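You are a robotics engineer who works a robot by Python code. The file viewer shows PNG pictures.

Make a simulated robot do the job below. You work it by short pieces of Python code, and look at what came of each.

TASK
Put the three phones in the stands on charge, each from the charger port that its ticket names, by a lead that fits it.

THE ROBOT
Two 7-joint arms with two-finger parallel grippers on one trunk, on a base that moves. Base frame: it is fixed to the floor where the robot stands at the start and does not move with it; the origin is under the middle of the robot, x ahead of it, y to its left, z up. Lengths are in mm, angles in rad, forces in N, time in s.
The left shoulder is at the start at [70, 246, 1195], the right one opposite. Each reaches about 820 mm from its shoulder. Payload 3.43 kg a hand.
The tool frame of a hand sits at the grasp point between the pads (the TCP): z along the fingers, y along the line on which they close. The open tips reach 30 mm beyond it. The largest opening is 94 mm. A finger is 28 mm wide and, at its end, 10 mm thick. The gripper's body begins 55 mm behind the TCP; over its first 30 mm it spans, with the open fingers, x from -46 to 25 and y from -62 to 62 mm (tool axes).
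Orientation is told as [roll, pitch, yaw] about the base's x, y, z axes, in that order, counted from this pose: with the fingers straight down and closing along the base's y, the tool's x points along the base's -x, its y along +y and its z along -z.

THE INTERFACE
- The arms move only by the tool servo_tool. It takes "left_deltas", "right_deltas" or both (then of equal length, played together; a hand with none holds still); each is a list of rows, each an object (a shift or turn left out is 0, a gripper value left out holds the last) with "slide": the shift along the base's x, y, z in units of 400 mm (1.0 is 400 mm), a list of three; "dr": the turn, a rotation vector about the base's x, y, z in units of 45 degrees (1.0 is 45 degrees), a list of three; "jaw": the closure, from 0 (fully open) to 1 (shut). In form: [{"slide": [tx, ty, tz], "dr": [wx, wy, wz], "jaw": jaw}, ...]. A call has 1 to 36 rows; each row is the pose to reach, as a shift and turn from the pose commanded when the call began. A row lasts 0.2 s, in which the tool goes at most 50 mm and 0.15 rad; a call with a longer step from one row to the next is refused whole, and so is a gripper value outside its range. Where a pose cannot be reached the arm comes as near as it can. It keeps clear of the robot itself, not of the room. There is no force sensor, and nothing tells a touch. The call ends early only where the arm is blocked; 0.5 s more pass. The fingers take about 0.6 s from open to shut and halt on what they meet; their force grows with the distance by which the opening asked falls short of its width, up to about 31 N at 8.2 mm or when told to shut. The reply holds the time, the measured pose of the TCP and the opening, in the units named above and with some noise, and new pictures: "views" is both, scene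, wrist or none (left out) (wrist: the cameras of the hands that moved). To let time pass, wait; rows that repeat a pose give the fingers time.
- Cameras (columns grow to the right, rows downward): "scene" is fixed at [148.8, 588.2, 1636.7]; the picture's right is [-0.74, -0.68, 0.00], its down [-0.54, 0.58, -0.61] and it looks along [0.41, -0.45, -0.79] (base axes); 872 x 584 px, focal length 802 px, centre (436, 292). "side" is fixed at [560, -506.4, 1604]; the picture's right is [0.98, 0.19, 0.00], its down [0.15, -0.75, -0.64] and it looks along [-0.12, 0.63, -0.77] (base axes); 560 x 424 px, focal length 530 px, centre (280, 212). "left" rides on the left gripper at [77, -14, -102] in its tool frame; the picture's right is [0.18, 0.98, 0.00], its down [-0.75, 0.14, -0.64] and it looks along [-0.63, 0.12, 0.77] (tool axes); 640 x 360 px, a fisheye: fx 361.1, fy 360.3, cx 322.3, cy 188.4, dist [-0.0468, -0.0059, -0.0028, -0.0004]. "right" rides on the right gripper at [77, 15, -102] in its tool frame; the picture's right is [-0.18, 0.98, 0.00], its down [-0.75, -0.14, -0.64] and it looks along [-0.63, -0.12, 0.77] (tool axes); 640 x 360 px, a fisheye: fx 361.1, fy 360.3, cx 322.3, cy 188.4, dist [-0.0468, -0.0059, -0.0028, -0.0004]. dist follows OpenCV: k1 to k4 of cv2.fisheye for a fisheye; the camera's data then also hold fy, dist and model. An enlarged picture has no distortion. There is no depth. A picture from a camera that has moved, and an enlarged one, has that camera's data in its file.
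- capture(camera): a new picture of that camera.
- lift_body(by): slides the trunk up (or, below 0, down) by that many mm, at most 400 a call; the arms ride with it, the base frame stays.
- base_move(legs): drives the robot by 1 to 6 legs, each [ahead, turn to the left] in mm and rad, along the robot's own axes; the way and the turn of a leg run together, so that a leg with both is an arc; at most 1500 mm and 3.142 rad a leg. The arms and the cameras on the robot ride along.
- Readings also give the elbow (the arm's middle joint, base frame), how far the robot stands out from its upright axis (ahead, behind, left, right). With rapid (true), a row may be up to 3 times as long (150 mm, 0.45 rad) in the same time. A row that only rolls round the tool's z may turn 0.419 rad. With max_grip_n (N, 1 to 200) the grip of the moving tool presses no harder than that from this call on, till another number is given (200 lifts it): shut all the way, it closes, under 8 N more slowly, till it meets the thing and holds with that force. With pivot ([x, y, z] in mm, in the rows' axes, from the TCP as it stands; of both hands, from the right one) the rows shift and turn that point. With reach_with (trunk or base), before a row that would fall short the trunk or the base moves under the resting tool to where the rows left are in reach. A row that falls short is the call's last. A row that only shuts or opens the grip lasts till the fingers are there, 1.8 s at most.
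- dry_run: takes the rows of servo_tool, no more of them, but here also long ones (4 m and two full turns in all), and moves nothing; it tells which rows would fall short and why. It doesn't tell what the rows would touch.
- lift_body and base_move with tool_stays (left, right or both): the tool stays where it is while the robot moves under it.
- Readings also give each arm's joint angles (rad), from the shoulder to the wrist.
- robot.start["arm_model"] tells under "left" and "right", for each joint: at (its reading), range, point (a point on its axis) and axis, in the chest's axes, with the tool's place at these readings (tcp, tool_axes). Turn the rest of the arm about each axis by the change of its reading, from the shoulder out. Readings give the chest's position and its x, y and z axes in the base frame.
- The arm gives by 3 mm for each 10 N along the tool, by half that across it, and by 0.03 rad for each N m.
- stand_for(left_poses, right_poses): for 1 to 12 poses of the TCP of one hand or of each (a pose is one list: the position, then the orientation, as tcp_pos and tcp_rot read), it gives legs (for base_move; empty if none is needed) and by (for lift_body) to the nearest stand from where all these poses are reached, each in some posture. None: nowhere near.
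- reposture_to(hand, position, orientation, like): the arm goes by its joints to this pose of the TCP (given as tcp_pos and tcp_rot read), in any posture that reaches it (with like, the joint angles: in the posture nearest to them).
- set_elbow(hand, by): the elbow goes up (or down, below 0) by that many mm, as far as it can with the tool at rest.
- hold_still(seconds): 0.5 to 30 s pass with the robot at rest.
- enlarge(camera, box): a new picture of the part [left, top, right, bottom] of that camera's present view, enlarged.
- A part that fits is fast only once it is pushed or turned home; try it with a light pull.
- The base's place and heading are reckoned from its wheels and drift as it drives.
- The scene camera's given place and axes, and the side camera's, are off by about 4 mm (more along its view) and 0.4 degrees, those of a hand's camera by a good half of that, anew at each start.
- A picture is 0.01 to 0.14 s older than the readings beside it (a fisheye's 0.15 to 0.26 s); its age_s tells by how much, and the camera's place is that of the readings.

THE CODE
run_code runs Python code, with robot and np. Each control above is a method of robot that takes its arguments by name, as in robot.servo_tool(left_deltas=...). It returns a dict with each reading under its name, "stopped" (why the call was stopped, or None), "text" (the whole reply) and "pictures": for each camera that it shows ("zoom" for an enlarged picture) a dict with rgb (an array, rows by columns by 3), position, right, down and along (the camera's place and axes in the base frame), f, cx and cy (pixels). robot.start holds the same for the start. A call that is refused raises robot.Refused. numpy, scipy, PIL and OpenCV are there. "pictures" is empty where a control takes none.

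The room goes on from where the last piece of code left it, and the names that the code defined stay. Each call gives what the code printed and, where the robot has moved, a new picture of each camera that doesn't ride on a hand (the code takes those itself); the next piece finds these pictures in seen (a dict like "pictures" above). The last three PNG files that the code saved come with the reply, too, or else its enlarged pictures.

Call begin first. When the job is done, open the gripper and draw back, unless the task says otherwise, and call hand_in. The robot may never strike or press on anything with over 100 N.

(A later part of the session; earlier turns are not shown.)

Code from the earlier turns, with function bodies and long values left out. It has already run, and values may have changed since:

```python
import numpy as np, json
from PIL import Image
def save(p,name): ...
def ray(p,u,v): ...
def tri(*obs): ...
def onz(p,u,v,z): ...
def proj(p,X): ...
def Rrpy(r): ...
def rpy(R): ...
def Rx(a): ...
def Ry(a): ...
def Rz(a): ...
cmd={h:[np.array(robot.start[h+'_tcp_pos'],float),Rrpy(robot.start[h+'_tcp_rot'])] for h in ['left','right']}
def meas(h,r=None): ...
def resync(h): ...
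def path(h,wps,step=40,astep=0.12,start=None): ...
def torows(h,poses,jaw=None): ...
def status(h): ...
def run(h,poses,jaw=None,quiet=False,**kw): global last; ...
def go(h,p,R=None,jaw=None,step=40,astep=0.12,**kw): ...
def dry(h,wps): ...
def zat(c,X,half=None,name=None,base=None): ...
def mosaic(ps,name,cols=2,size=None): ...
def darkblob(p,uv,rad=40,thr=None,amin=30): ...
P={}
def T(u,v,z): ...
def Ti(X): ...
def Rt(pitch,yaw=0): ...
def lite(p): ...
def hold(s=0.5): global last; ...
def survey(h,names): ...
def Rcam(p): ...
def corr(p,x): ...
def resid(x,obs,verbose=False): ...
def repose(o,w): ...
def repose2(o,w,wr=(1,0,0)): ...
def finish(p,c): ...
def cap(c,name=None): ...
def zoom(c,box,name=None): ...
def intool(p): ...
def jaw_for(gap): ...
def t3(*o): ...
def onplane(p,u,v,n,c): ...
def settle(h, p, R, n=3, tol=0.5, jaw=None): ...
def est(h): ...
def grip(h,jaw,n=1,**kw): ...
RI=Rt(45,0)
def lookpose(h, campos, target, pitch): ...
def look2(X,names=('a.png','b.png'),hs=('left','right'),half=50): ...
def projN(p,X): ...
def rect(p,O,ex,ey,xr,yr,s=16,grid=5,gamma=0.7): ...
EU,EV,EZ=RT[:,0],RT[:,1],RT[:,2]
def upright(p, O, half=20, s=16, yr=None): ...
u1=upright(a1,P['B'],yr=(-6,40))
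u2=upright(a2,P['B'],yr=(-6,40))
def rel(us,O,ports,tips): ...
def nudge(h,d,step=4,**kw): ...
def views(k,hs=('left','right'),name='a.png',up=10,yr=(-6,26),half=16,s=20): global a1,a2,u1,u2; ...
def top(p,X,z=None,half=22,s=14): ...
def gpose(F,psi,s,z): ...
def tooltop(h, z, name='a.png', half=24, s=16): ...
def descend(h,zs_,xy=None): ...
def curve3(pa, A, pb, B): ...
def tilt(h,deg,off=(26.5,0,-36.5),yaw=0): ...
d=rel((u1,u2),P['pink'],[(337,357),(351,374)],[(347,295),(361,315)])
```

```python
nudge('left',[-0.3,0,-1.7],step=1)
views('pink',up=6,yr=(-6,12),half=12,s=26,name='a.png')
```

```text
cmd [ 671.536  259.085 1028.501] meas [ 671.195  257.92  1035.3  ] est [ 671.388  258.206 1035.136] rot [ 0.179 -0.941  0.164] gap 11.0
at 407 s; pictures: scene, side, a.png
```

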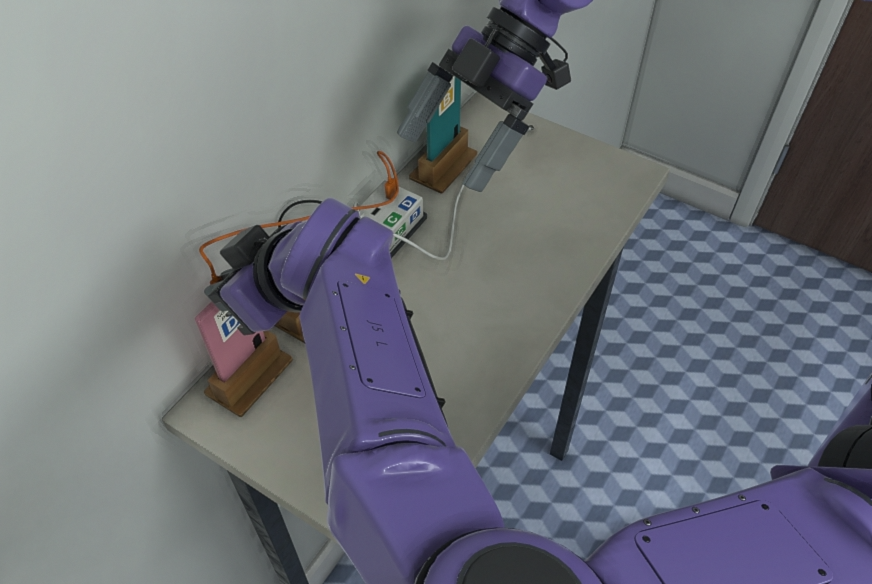

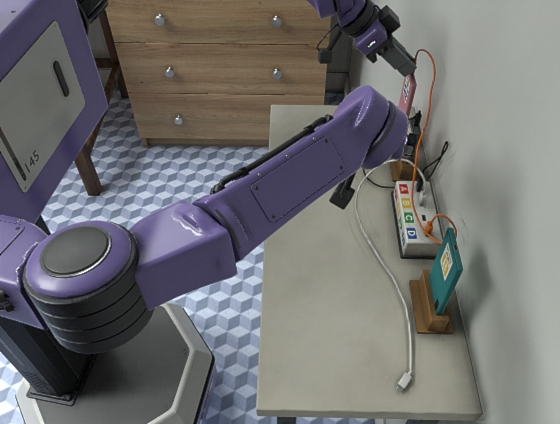

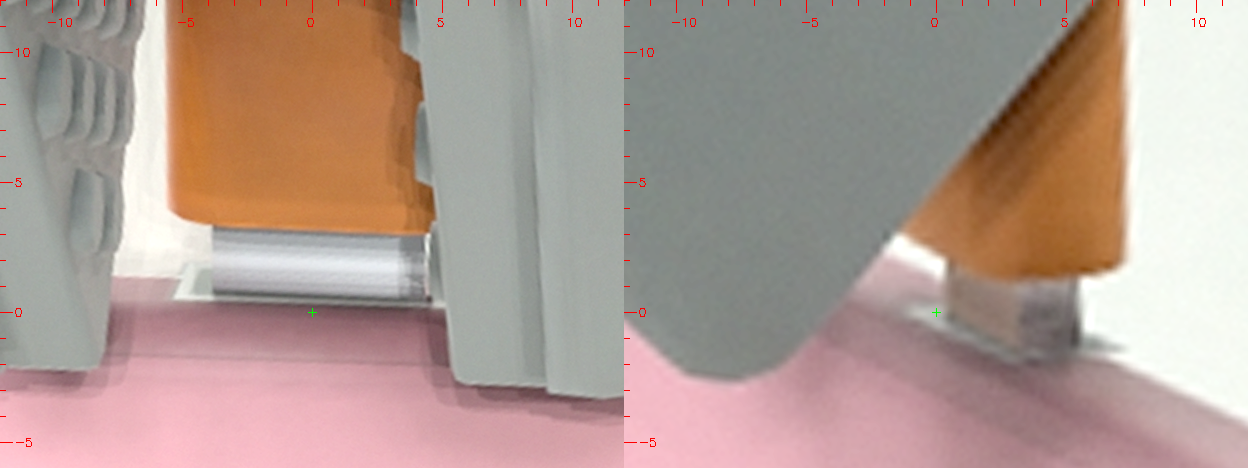

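```python
nudge('left',[-0.2,0,-1.5],step=1)
views('pink',up=6,yr=(-6,12),half=12,s=26,name='a.png')
```

```text
cmd [ 671.336  259.085 1027.001] meas [ 669.982  258.535 1033.1  ] est [ 670.261  258.591 1033.985] rot [ 0.192 -1.045  0.053] gap 11.0
at 408 s; pictures: scene, side, a.png
```

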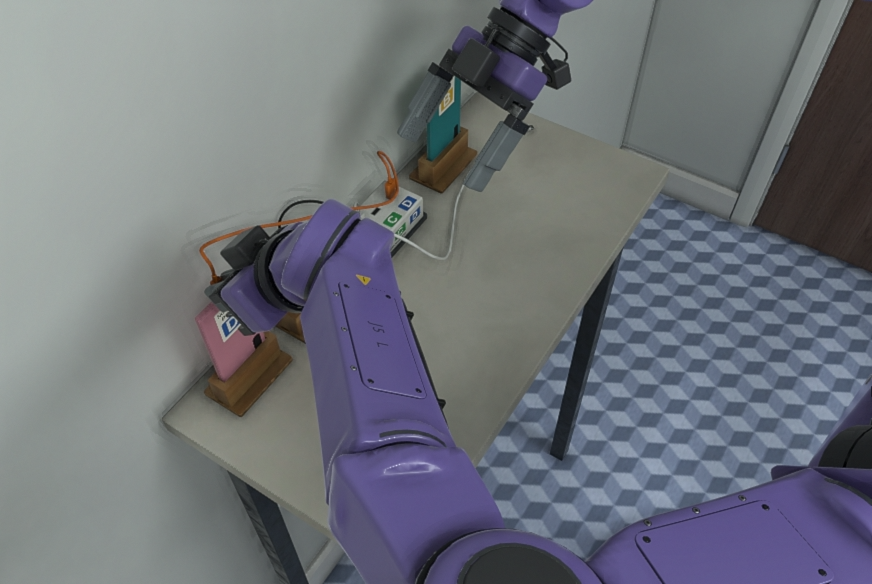

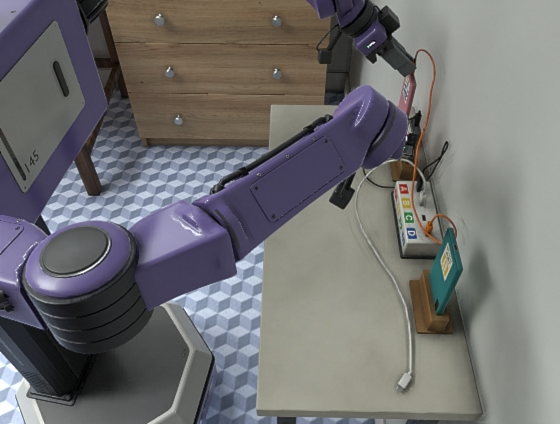

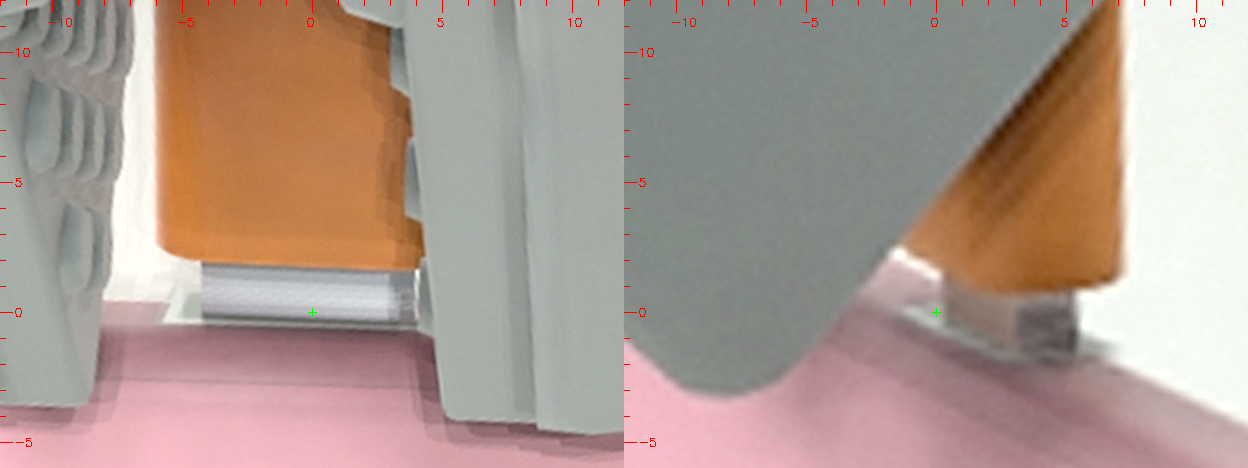

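```python
nudge('left',[-0.1,0,-1.5],step=1)
views('pink',up=6,yr=(-6,12),half=12,s=26,name='a.png')
```

```text
cmd [ 671.236  259.085 1025.501] meas [ 670.719  258.104 1030.9  ] est [ 670.555  258.289 1031.006] rot [ 0.181 -0.919  0.073] gap 10.9
at 409 s; pictures: scene, side, a.png
```

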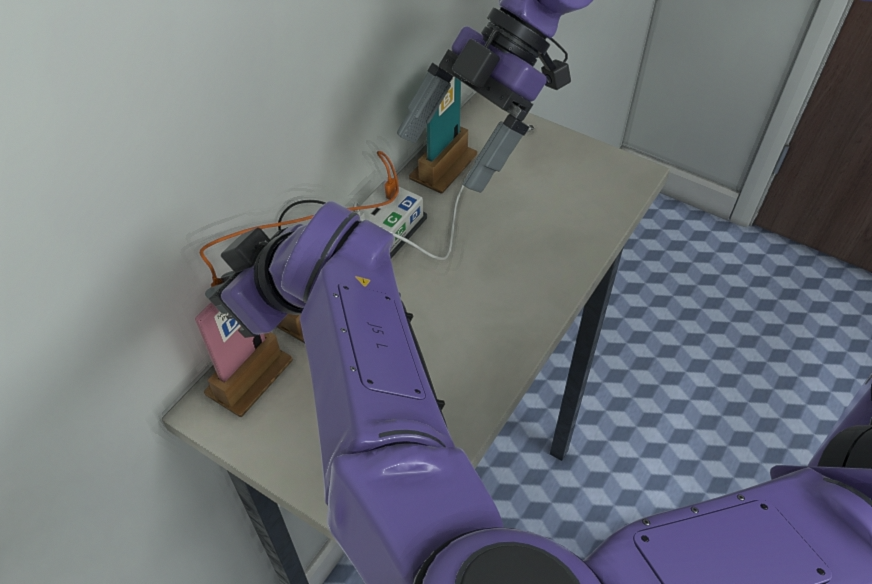

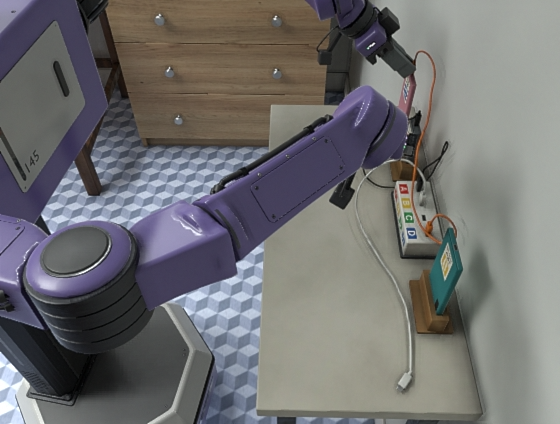

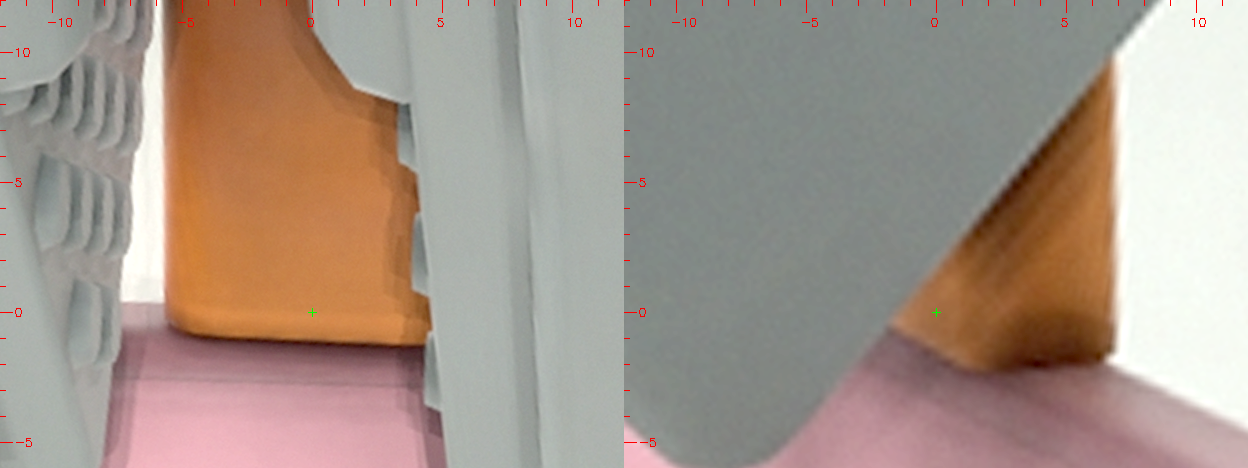

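```python
nudge('left',[0,0,-1.2],step=1)
go('left',T(670.4,258.6,1031.3),step=2);hold()
nudge('left',[0,0,1.6],step=1)
views('pink',up=6,yr=(-6,12),half=12,s=26,name='a.png')
nudge('left',[0,0,-2.0],step=1)
grip('left',jaw_for(19),n=3)
go('left',T(645,258.5,1043),step=6)
go('left',T(600,258,1075),step=20);hold()
views('pink',name='b.png',yr=(-10,34),half=25,s=13)
```

```text
cmd [ 671.236  259.085 1024.301] meas [ 670.406  258.056 1030.7  ] est [ 670.614  258.436 1031.293] rot [ 0.136 -1.124  0.107] gap 10.9
left t 411.5 pos [ 616.1  367.6 1031.3] err [-0.501 -1.335  0.   ] roterr [ 0.136 -0.087  0.178] gap 11.0 q [ 2.246  1.126  0.737  1.857 -1.862 -0.946  1.401] elbow [195.9, 500.9, 1243.5]
cmd [ 670.4  258.6 1032.9] meas [ 670.685  257.906 1032.5  ] est [ 671.411  257.573 1033.134] rot [0.06  0.015 0.12 ] gap 10.9
cmd [ 670.4  258.6 1030.9] meas [ 670.046  258.321 1030.7  ] est [ 669.972  258.521 1031.238] rot [ 0.126 -0.266  0.151] gap 11.0
left t 416.7 pos [ 616.6  367.5 1030. ] err [-0.001 -1.435 -0.9  ] roterr [-0.198  0.204  0.12 ] gap 18.6 q [ 2.244  1.119  0.737  1.852 -1.852 -0.944  1.401] elbow [194.9, 497.3, 1246.0]
left t 418.2 pos [ 591.3  363.9 1041.9] err [-0.289 -0.613 -1.1  ] roterr [-0.178  0.091  0.12 ] gap 18.6 q [ 2.318  1.201  0.723  1.958 -1.843 -1.028  1.421] elbow [176.3, 505.9, 1242.0]
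left t 419.2 pos [ 545.9  355.1 1073.2] err [-1.431 -1.261 -1.8  ] roterr [-0.178  0.091  0.12 ] gap 18.6 q [ 2.464  1.354  0.717  2.136 -1.765 -1.222  1.426] elbow [137.4, 525.1, 1224.9]
at 420 s; pictures: scene, side, a.png, b.png
```

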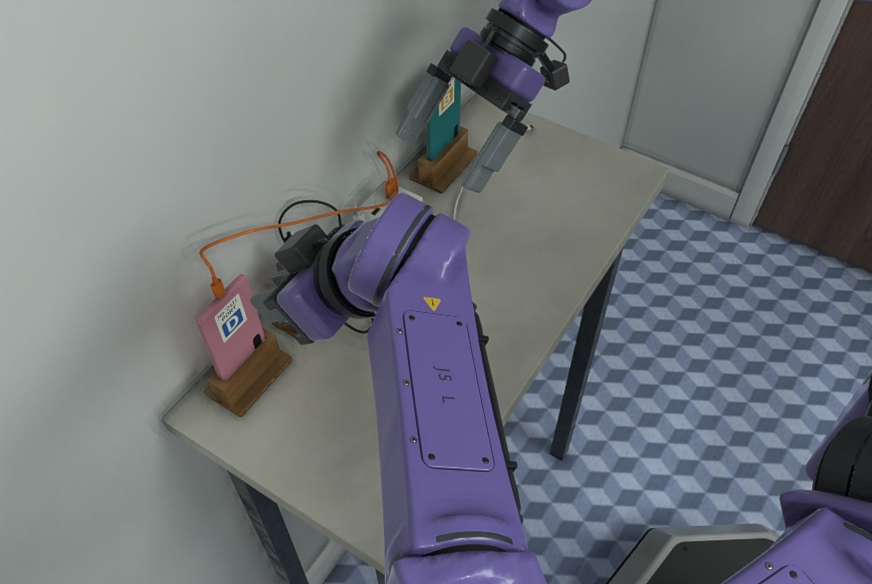

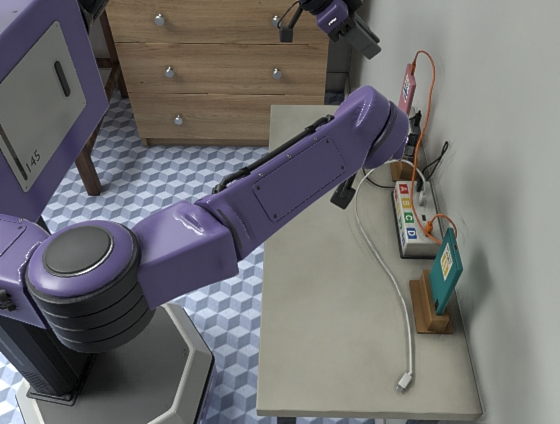

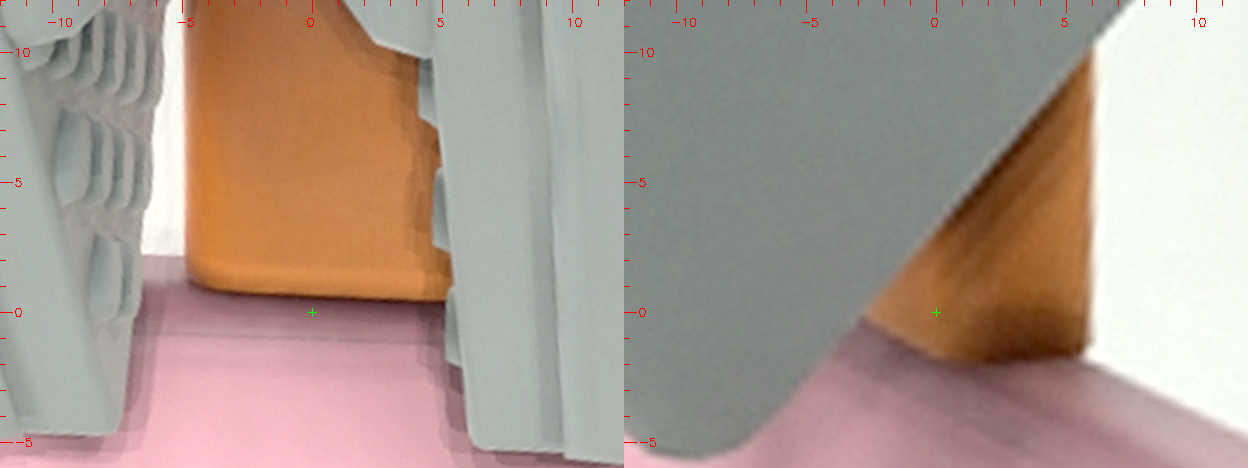

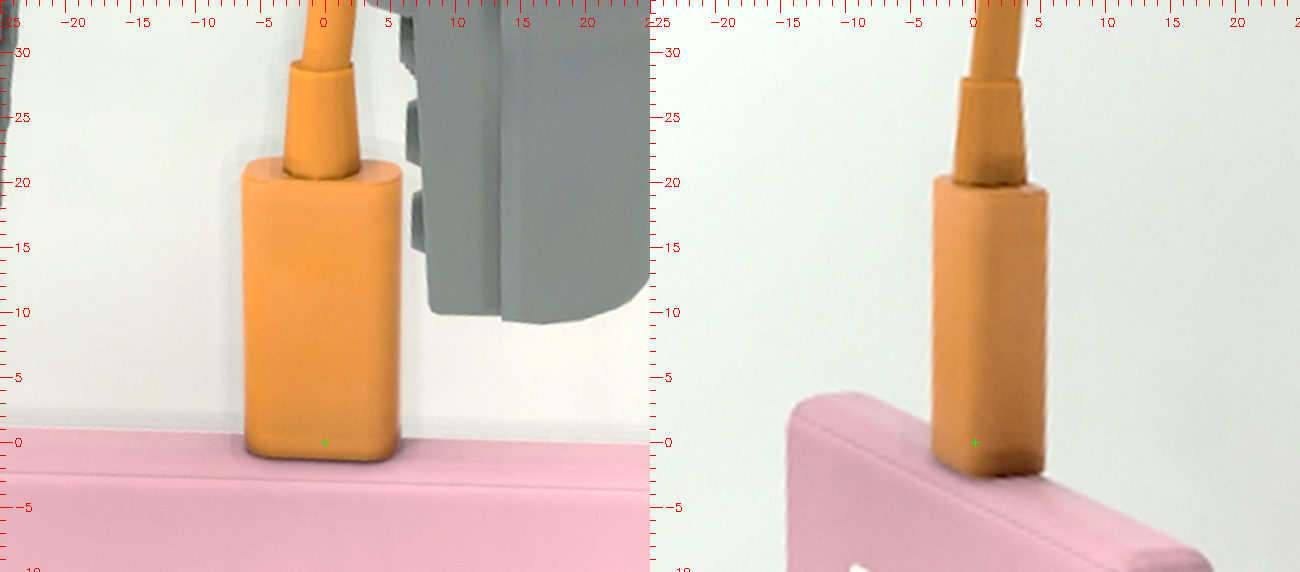

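```python
go('left',T(480,300,1120),Rt(10,-20),step=30)
run('right',path('right',[(T(540,-150,1090),Rt(20,70)),(T(480,-330,1090),Rt(0,60))],step=30));hold()
Dc=cap('side');Xw=onz(Dc,404,381,855);Xw=T(*np.round(Ti(Xw)))
i2=top(zat('side',Xw),Xw,half=30,s=10);i3=top(zat('scene',Xw),Xw,half=30,s=10)
mosaic([i2,i3],'a.png',cols=2)
```

```text
left t 421.7 pos [ 421.9  376.3 1119.2] err [-0.033 -1.023 -0.8  ] roterr [-0.046 -0.252 -0.113] gap 18.6 q [ 2.737  1.491  0.778  2.07  -0.677 -2.093  1.098] elbow [106.0, 532.5, 1203.6]
right t 424.9 pos [ 529.5 -244.4 1090. ] err [ 0.335 -0.916  0.   ] roterr [ 0.108 -0.039  0.101] gap 93.9 q [ 2.206  0.805  1.028  1.637 -0.586 -1.801  0.04 ] elbow [254.6, -437.8, 1291.8]
origin [ 639. -284.  855.]
origin [ 639. -284.  855.]
at 425 s; pictures: scene, side, a.png
```

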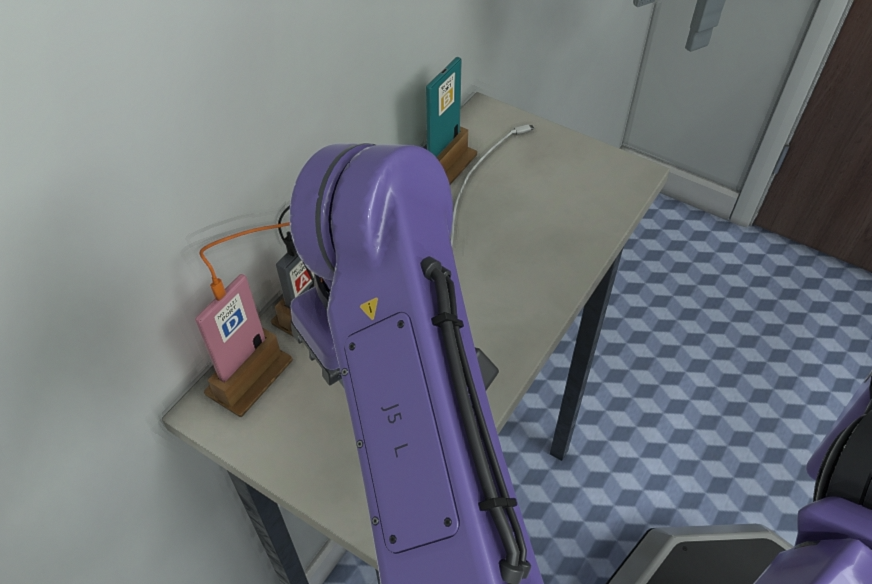

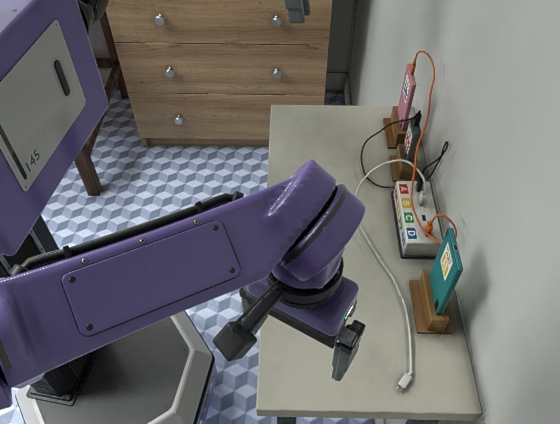

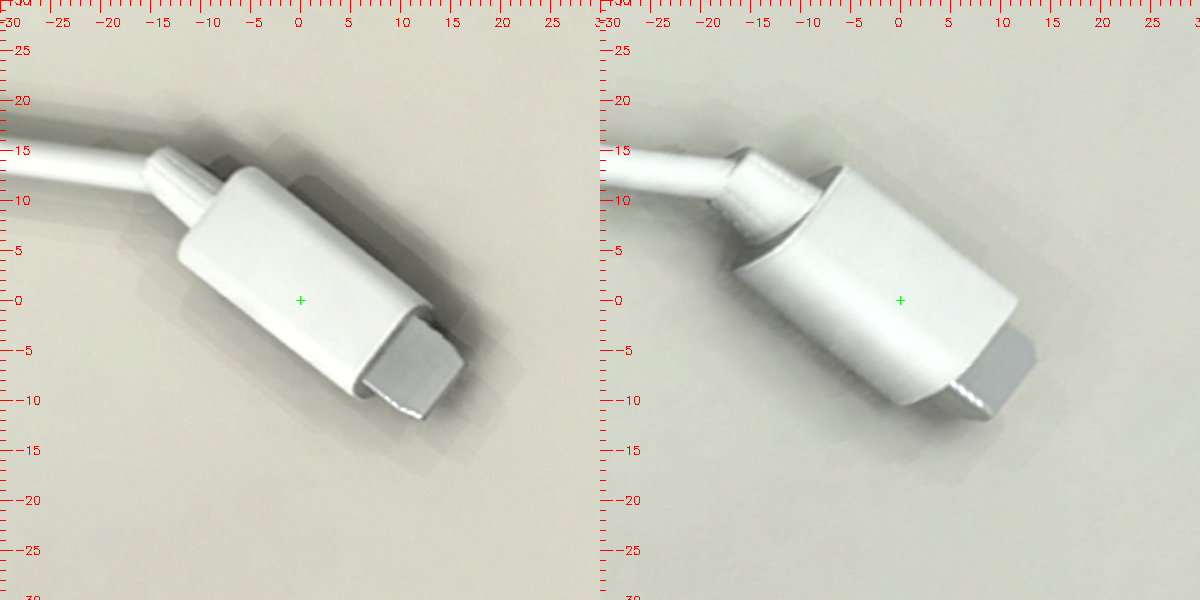

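```python
RV=Rt(0,52);pq=T(640.8-2*0.62,-283.5-2*0.79,883)
wps=[(T(600,-300,1000),RV),(pq+[0,0,50],RV)]
dry('right',wps+[(pq,RV),(T(565,-262,883),Rt(0,95))])
run('right',path('right',wps,step=25),jaw=jaw_for(30))
go('right',pq+[0,0,18],step=10);hold()
c1=zat('right',Xw,half=60)
pe,Re=c1['tool'];t=T(np.cos(np.radians(-128)),np.sin(np.radians(-128)),0);side=np.cross(t,EZ)
print(Ti(pe))
Image.fromarray(rect(c1,np.array([pe[0],pe[1],855]),side,t,(-24,24),(-28,24),s=14)).save('b.png')
```

```text
every row is in reach
right t 428.2 pos [ 678.7 -171.7  932.5] err [-0.051  0.361 -0.5  ] roterr [0.034 0.307 0.136] gap 29.9 q [ 1.641  0.141  1.038  0.565 -0.592 -1.63  -0.243] elbow [360.7, -261.5, 1182.6]
right t 429.5 pos [ 678.9 -172.4  900.9] err [ 0.149 -0.339 -0.1  ] roterr [-0.02   0.206  0.137] gap 29.9 q [ 1.576  0.112  1.019  0.503 -0.606 -1.578 -0.29 ] elbow [361.5, -254.9, 1161.7]
[ 638.885 -285.478  900.017]
at 430 s; pictures: scene, side, b.png
```

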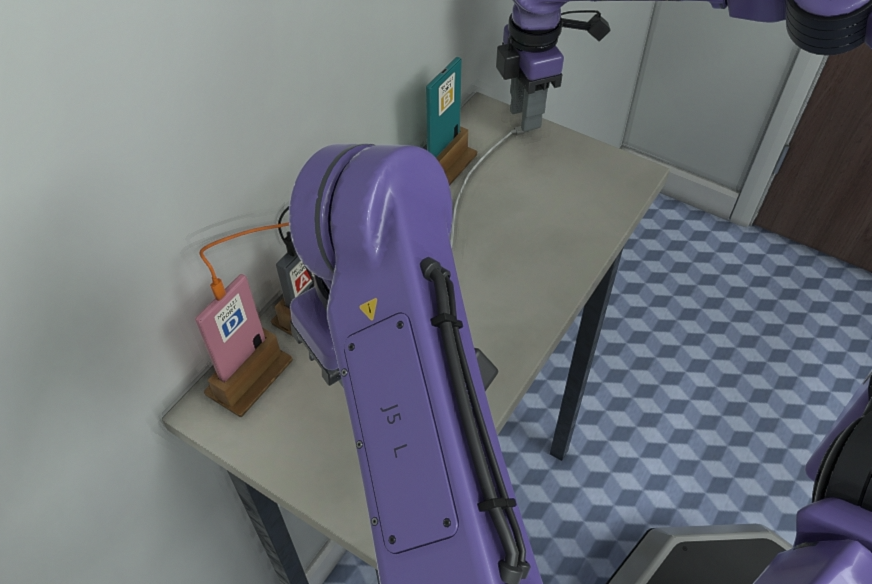

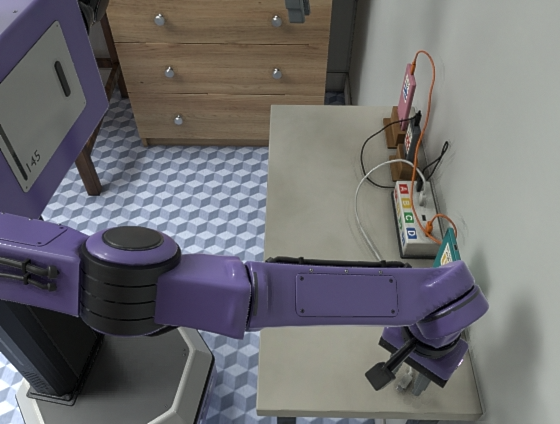

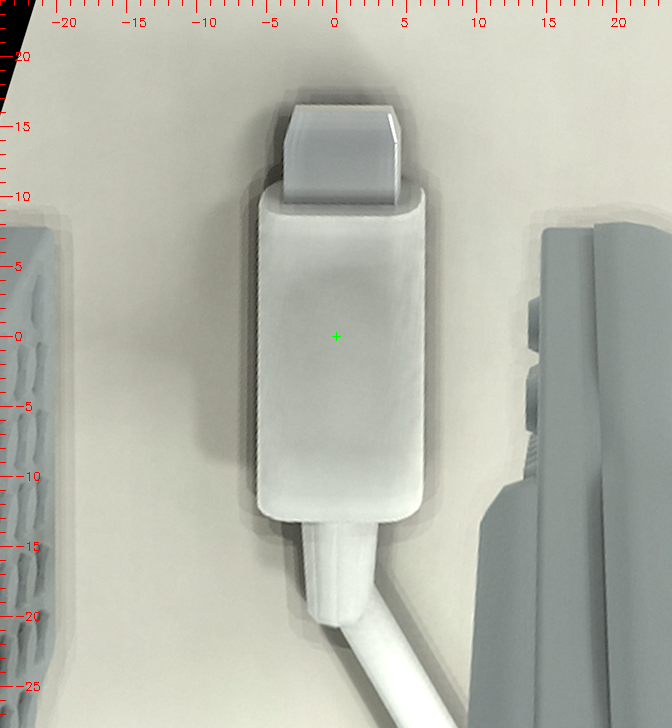

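```python
go('right',cmd['right'][0]+0.5*side,quiet=True)
descend('right',[890,884,882.5])
grip('right',jaw_for(16),quiet=True)
grip('right',1.0,n=4);hold()
run('right',path('right',[(T(635,-283,895),RV),(T(555,-262,895),Rt(0,90))],step=10,astep=0.08))
descend('right',[885,882.3])
grip('right',jaw_for(17),n=3);hold(1.0)
cap('right','a.png')
go('right',T(555,-262,935),step=6);hold(1.0)
b=cap('right','b.png')
```

```text
890 meas [ 639.017 -286.751  888.9  ] est [ 638.578 -286.183  889.013] [0.135 0.189 0.191]
884 meas [ 639.71  -286.262  884.5  ] est [ 639.18  -286.393  884.048] [0.115 0.24  0.172]
882.5 meas [ 640.93  -285.661  881.3  ] est [ 640.543 -285.355  882.031] [0.107 0.192 0.192]
right t 435.9 pos [ 680.5 -172.1  880.9] err [ 2.19  -0.275 -1.6  ] roterr [0.209 0.148 0.137] gap 10.9 q [ 1.529  0.079  1.012  0.435 -0.607 -1.559 -0.325] elbow [359.5, -242.8, 1145.9]
right t 439.1 pos [ 591.8 -163.5  893.8] err [ 0.304  0.211 -1.2  ] roterr [ 0.008  0.292 -0.22 ] gap 10.9 q [ 1.71   0.461  1.066  1.274 -0.897 -1.417 -0.606] elbow [342.1, -354.2, 1201.0]
885 meas [ 554.808 -261.956  884.1  ] est [ 554.3   -262.356  884.369] [-0.01   0.411 -0.314]
882.3 meas [ 555.294 -263.258  881.8  ] est [ 554.723 -263.039  882.117] [-0.011  0.426 -0.284]
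right t 442.5 pos [ 592.  -164.7  881.4] err [ 0.504 -0.989 -0.9  ] roterr [-0.199  0.14   0.066] gap 17.0 q [ 1.693  0.456  1.054  1.269 -0.918 -1.388 -0.618] elbow [337.8, -352.0, 1198.4]
right t 445.9 pos [ 591.1 -164.7  934.2] err [-0.396 -0.989 -0.8  ] roterr [-0.199  0.14   0.066] gap 17.0 q [ 1.799  0.483  1.072  1.319 -0.831 -1.494 -0.574] elbow [335.5, -359.3, 1223.3]
at 447 s; pictures: scene, side, a.png, b.png
```

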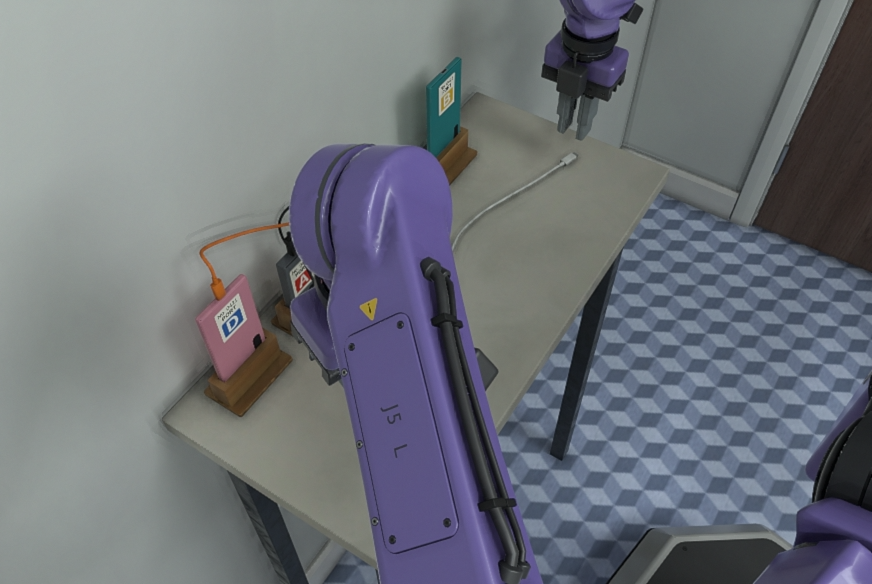

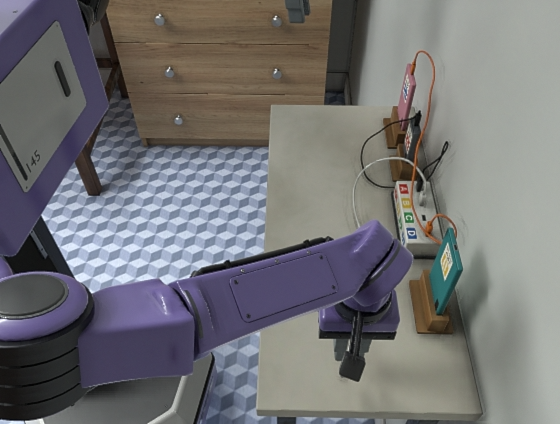

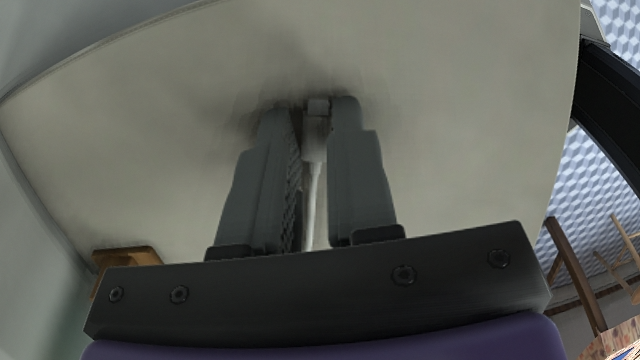

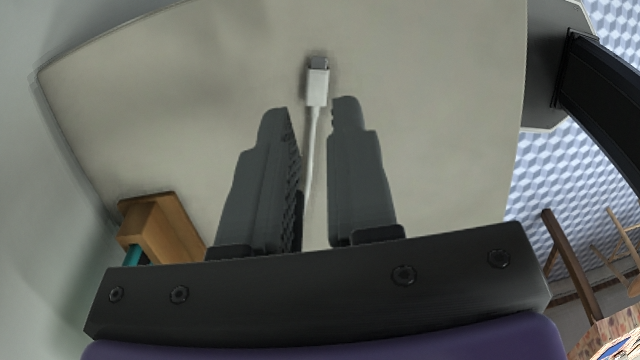

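```python
Fw=Ti(onz(b,318,69,857.5));Rw=Ti(onz(b,316,106,857.5));print(Fw,Rw)
psi=np.degrees(np.arctan2(*(Fw-Rw)[1::-1]));print(psi)
pg,RG=gpose(Fw[:2],psi,29,882)
wps=[(pg+[0,0,70],RG)]
dry('right',wps+[(pg,RG),(T(570,-220,960),RG),(T(590,-190,1050),Rt(0,60)),(T(620,-160,1100),Rt(40,20)),(T(671,-157,1070),RI),(T(671,-157,1035),RI)])
run('right',path('right',wps,step=20,astep=0.1),jaw=jaw_for(26))
go('right',pg+[0,0,22],RG,step=10);hold()
fr=tooltop('right',856)
```

```text
[ 552.969 -274.156  857.5  ] [ 558.179 -252.966  857.5  ]
-103.81137248939841
every row is in reach
right t 449.3 pos [ 594.3 -146.5  950.5] err [ 0.707  0.606 -1.5  ] roterr [ 0.417 -0.112 -0.193] gap 25.9 q [ 1.798 -0.105  0.716  0.895 -0.592 -2.087  0.005] elbow [355.7, -198.0, 1215.6]
right t 450.7 pos [ 592.6 -147.1  905. ] err [-0.993  0.006  1.   ] roterr [ 0.254  0.023 -0.143] gap 25.9 q [ 1.703 -0.126  0.696  0.838 -0.653 -2.026 -0.012] elbow [355.8, -190.3, 1182.1]
tool [ 558.69  -246.624  904.435] psi -103.9319535424588 px: x=(c/16-24), y=50-r/16
at 451 s; pictures: scene, side, a.png
```

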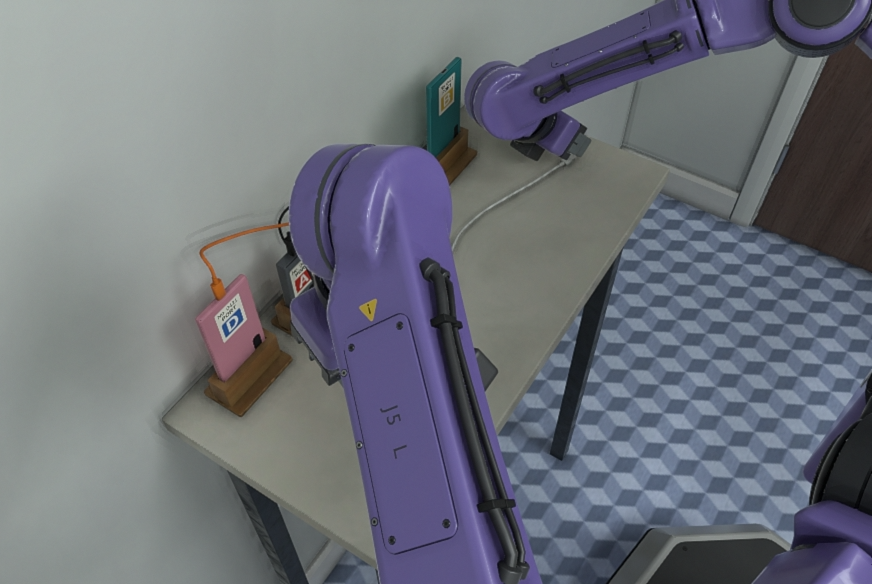

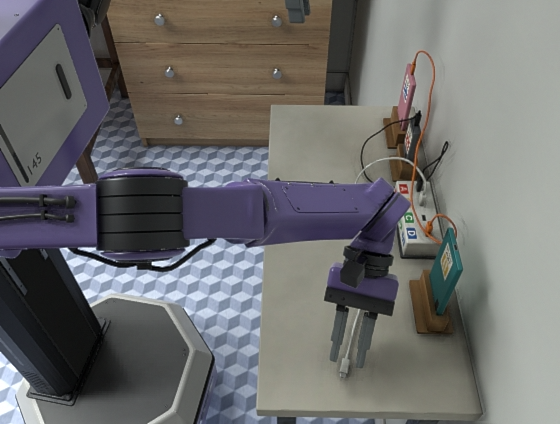

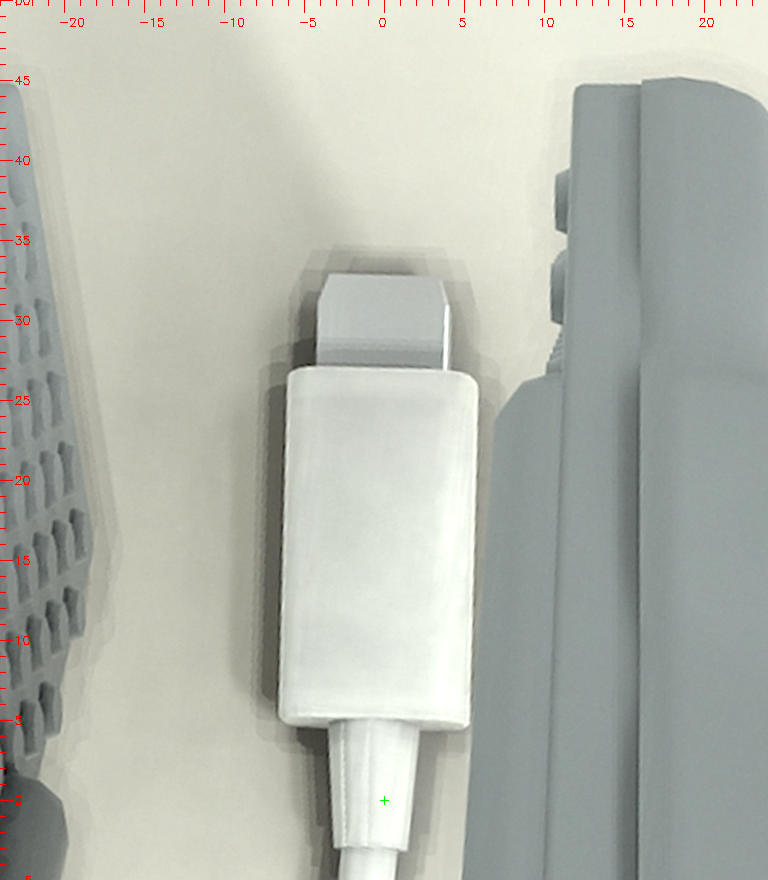

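```python
O,side,t=fr
RG=Rz(-1.3)@RG
go('right',cmd['right'][0]+0.4*side-2.5*t+[0,0,-10],RG,step=5,jaw=jaw_for(22))
descend('right',[887,884,882.5,881.3,880.3])
fr=tooltop('right',856,'a.png',half=16,s=14)
```

```text
right t 452.4 pos [ 594.5 -145.   893.4] err [ 1.126 -0.416 -0.6  ] roterr [ 0.152  0.149 -0.053] gap 21.8 q [ 1.655 -0.154  0.684  0.759 -0.637 -2.042 -0.014] elbow [355.5, -181.5, 1168.9]
887 meas [ 560.227 -243.509  887.7  ] est [ 559.902 -243.648  887.751] [ 0.174  0.141 -0.096]
884 meas [ 559.864 -243.852  884.3  ] est [ 559.773 -243.984  884.387] [ 0.193  0.151 -0.106]
882.5 meas [ 559.744 -244.542  882.3  ] est [ 560.059 -244.607  882.408] [ 0.147  0.126 -0.161]
881.3 meas [ 560.085 -242.571  881.2  ] est [ 560.065 -243.607  881.351] [ 0.161  0.136 -0.137]
880.3 meas [ 560.69  -243.183  881.6  ] est [ 560.603 -243.583  881.136] [ 0.029 -0.015 -0.141]
tool [ 560.603 -243.583  881.136] psi -105.25187511280028 px: x=(c/14-16), y=50-r/14
at 458 s; pictures: scene, side, a.png
```

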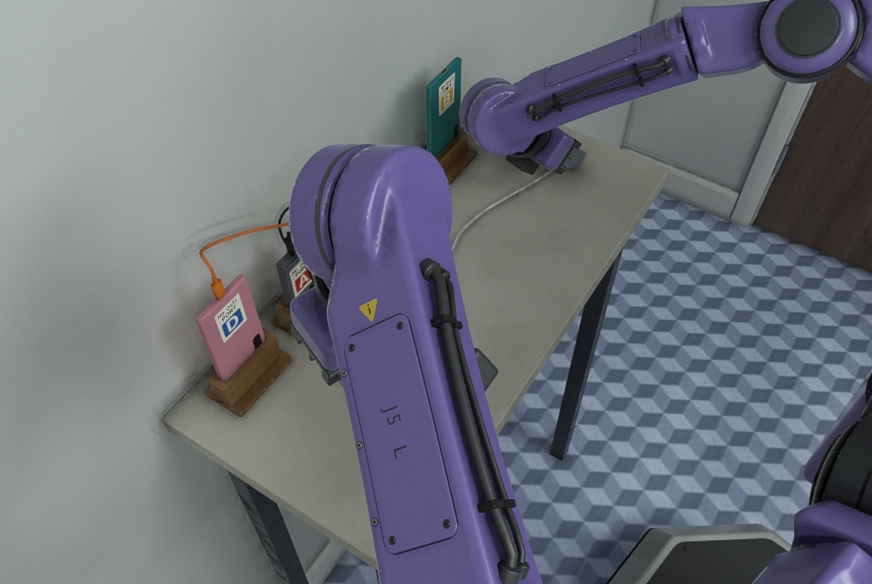

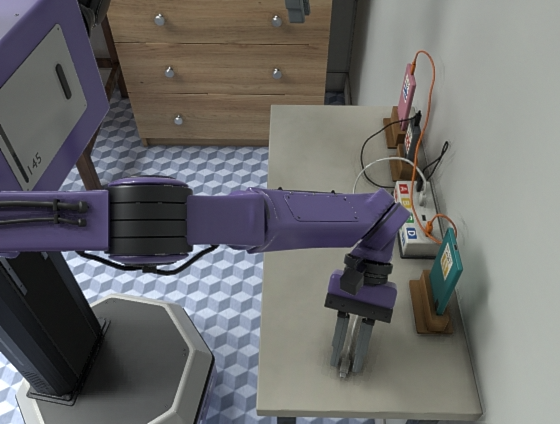

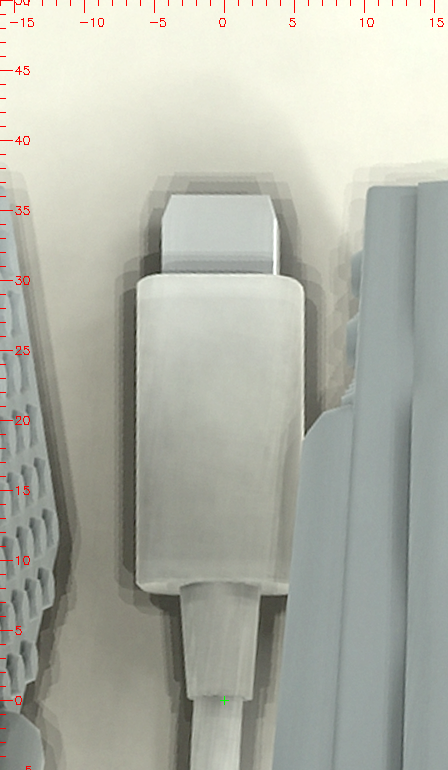

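```python
p=cmd['right'][0].copy();p[2]=881.7;go('right',p,quiet=True);hold()
grip('right',jaw_for(16),quiet=True)
grip('right',1.0,n=4);hold()
tooltop('right',856,'a.png',half=16,s=14)
wps=[(T(560,-225,950),RG),(T(570,-210,1040),Rt(0,65)),(T(595,-190,1090),Rt(42,35)),(T(630,-170,1095),RI)]
run('right',path('right',wps,step=20,astep=0.09));hold()
pv,Rv=lookpose('left',T(545,180,1100),P['teal'],45);print(Ti(pv))
dry('left',[(pv,Rv)])
go('left',pv,Rv,step=25,jaw=0);hold()
cap('left','b.png');cap('right','c.png');
```

```text
right t 460.3 pos [ 593.9 -143.7  881.6] err [ 0.526  0.884 -0.1  ] roterr [-0.088  0.049 -0.161] gap 10.7 q [ 1.616 -0.175  0.67   0.716 -0.649 -2.028 -0.023] elbow [352.6, -180.9, 1157.4]
tool [ 560.413 -243.031  881.349] psi -105.2458084088325 px: x=(c/14-16), y=50-r/14
right t 467.4 pos [ 650.4  -62.5 1096. ] err [ 0.657 -2.213  1.   ] roterr [ 0.055 -0.084 -0.019] gap 10.7 q [ 2.363  0.229  0.712  1.593 -1.356 -0.695  1.388] elbow [283.9, -290.7, 1359.5]
[ 596.85    62.708 1082.079]
every row is in reach
left t 470.7 pos [ 576.6  164.6 1081.2] err [-0.868  1.217 -0.879] roterr [ 0.002  0.046 -0.127] gap 94.4 q [ 2.04   0.981  1.115  1.74  -0.679 -0.906 -0.358] elbow [239.8, 470.4, 1240.6]
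at 471 s; pictures: scene, side, a.png, b.png, c.png
```

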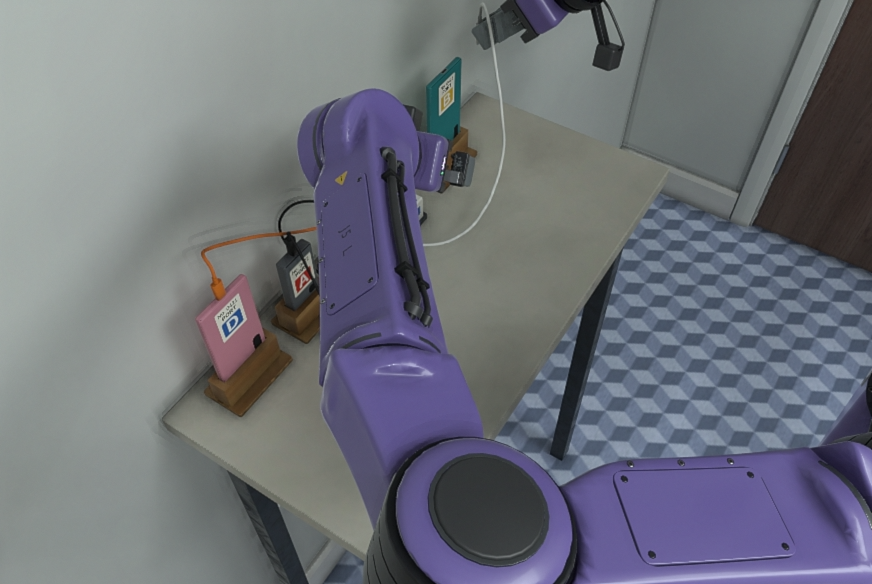

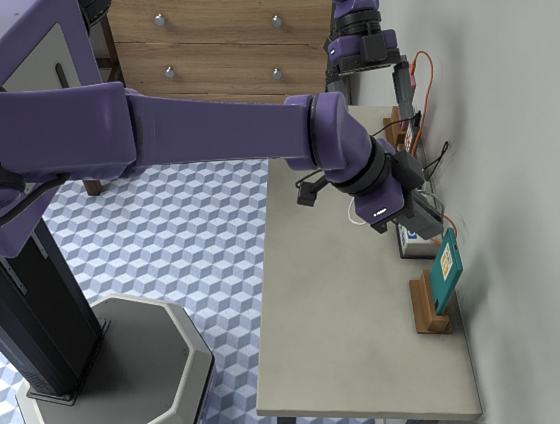

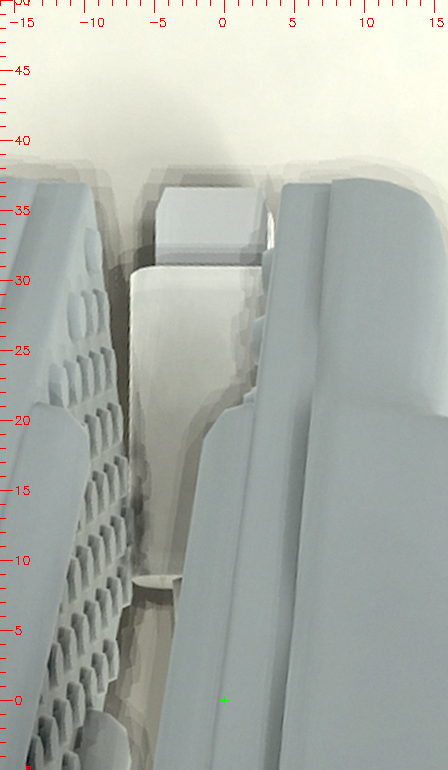

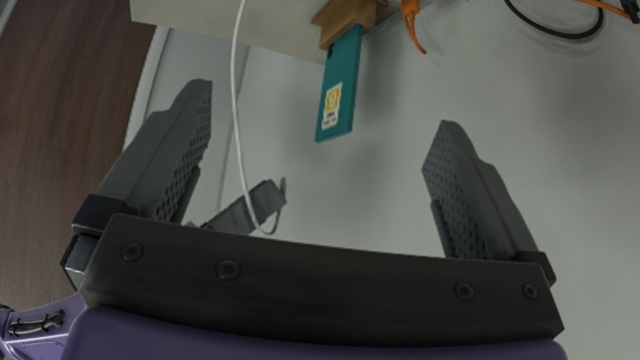

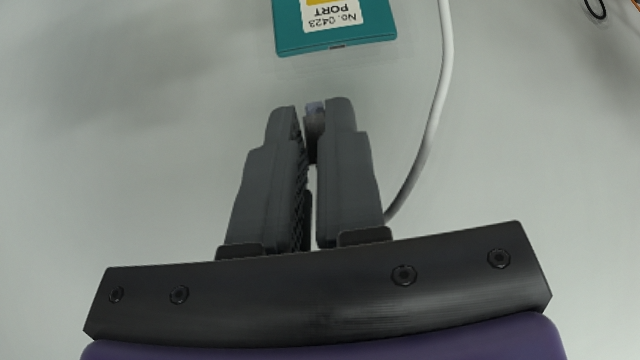

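```python
go('right',T(670.7,-157.2,1069),RI,step=10);hold()
HS=('right','left')
views('teal',hs=HS,up=16,yr=(-8,38),half=20,s=16)
```

```text
right t 472.7 pos [ 687.7  -40.5 1068.6] err [ 0.03   0.247 -0.4  ] roterr [-0.024 -0.097 -0.1  ] gap 10.7 q [ 2.208  0.138  0.738  1.382 -1.332 -0.689  1.316] elbow [315.9, -262.8, 1324.5]
at 473 s; pictures: scene, side, a.png
```

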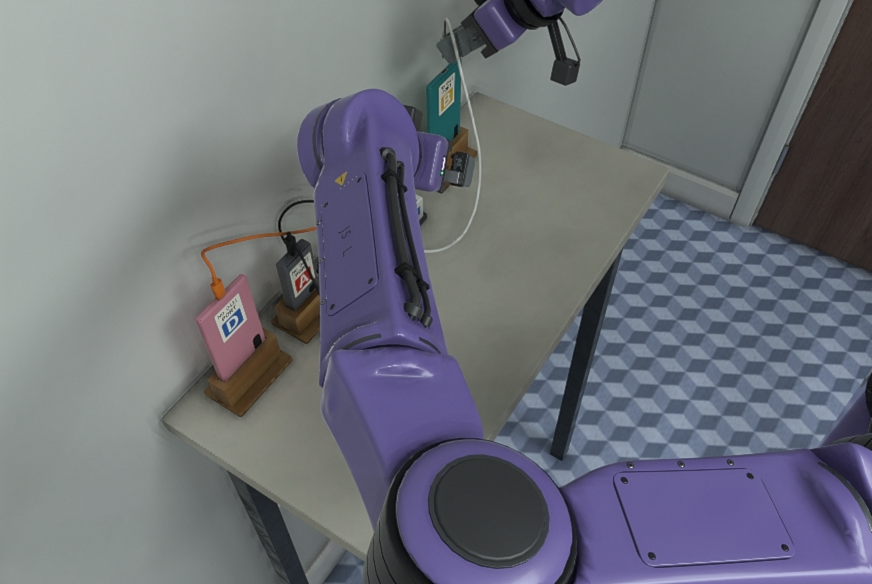

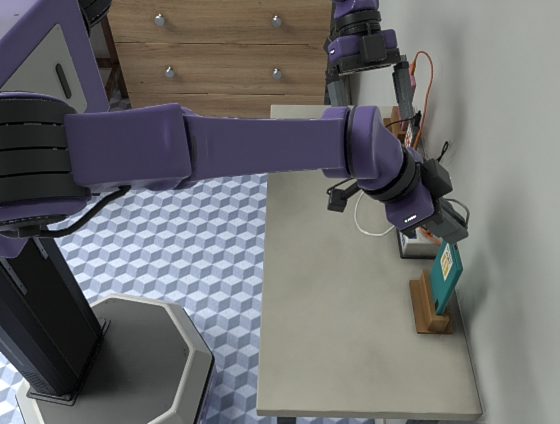

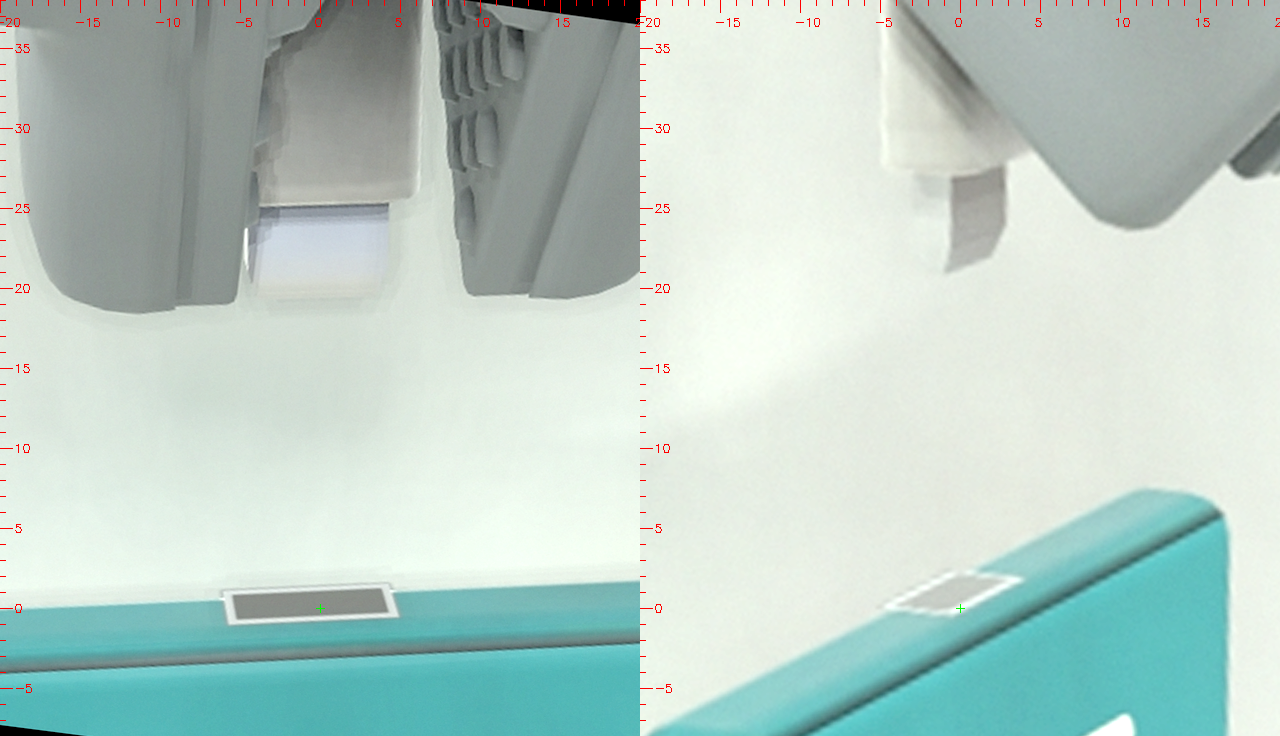

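```python
d=rel((u1,u2),P['teal'],[(310,604),(313,592)],[(317.5,288),(319.5,265)])
tilt('right',0.5)
nudge('right',[-d[0],-d[1],-(d[2]-3.5)])
views('teal',hs=HS,up=6,yr=(-6,14),half=12,s=26)
```

```text
tip-port (u,v,z) [-0.238 -0.454 20.742] z each [20.814 20.671]
cmd [ 670.621 -156.746 1051.525] meas [ 669.851 -157.006 1050.7  ] est [ 670.824 -157.067 1051.76 ] rot [ 0.278  0.177 -0.013] gap 10.7
at 476 s; pictures: scene, side, a.png
```

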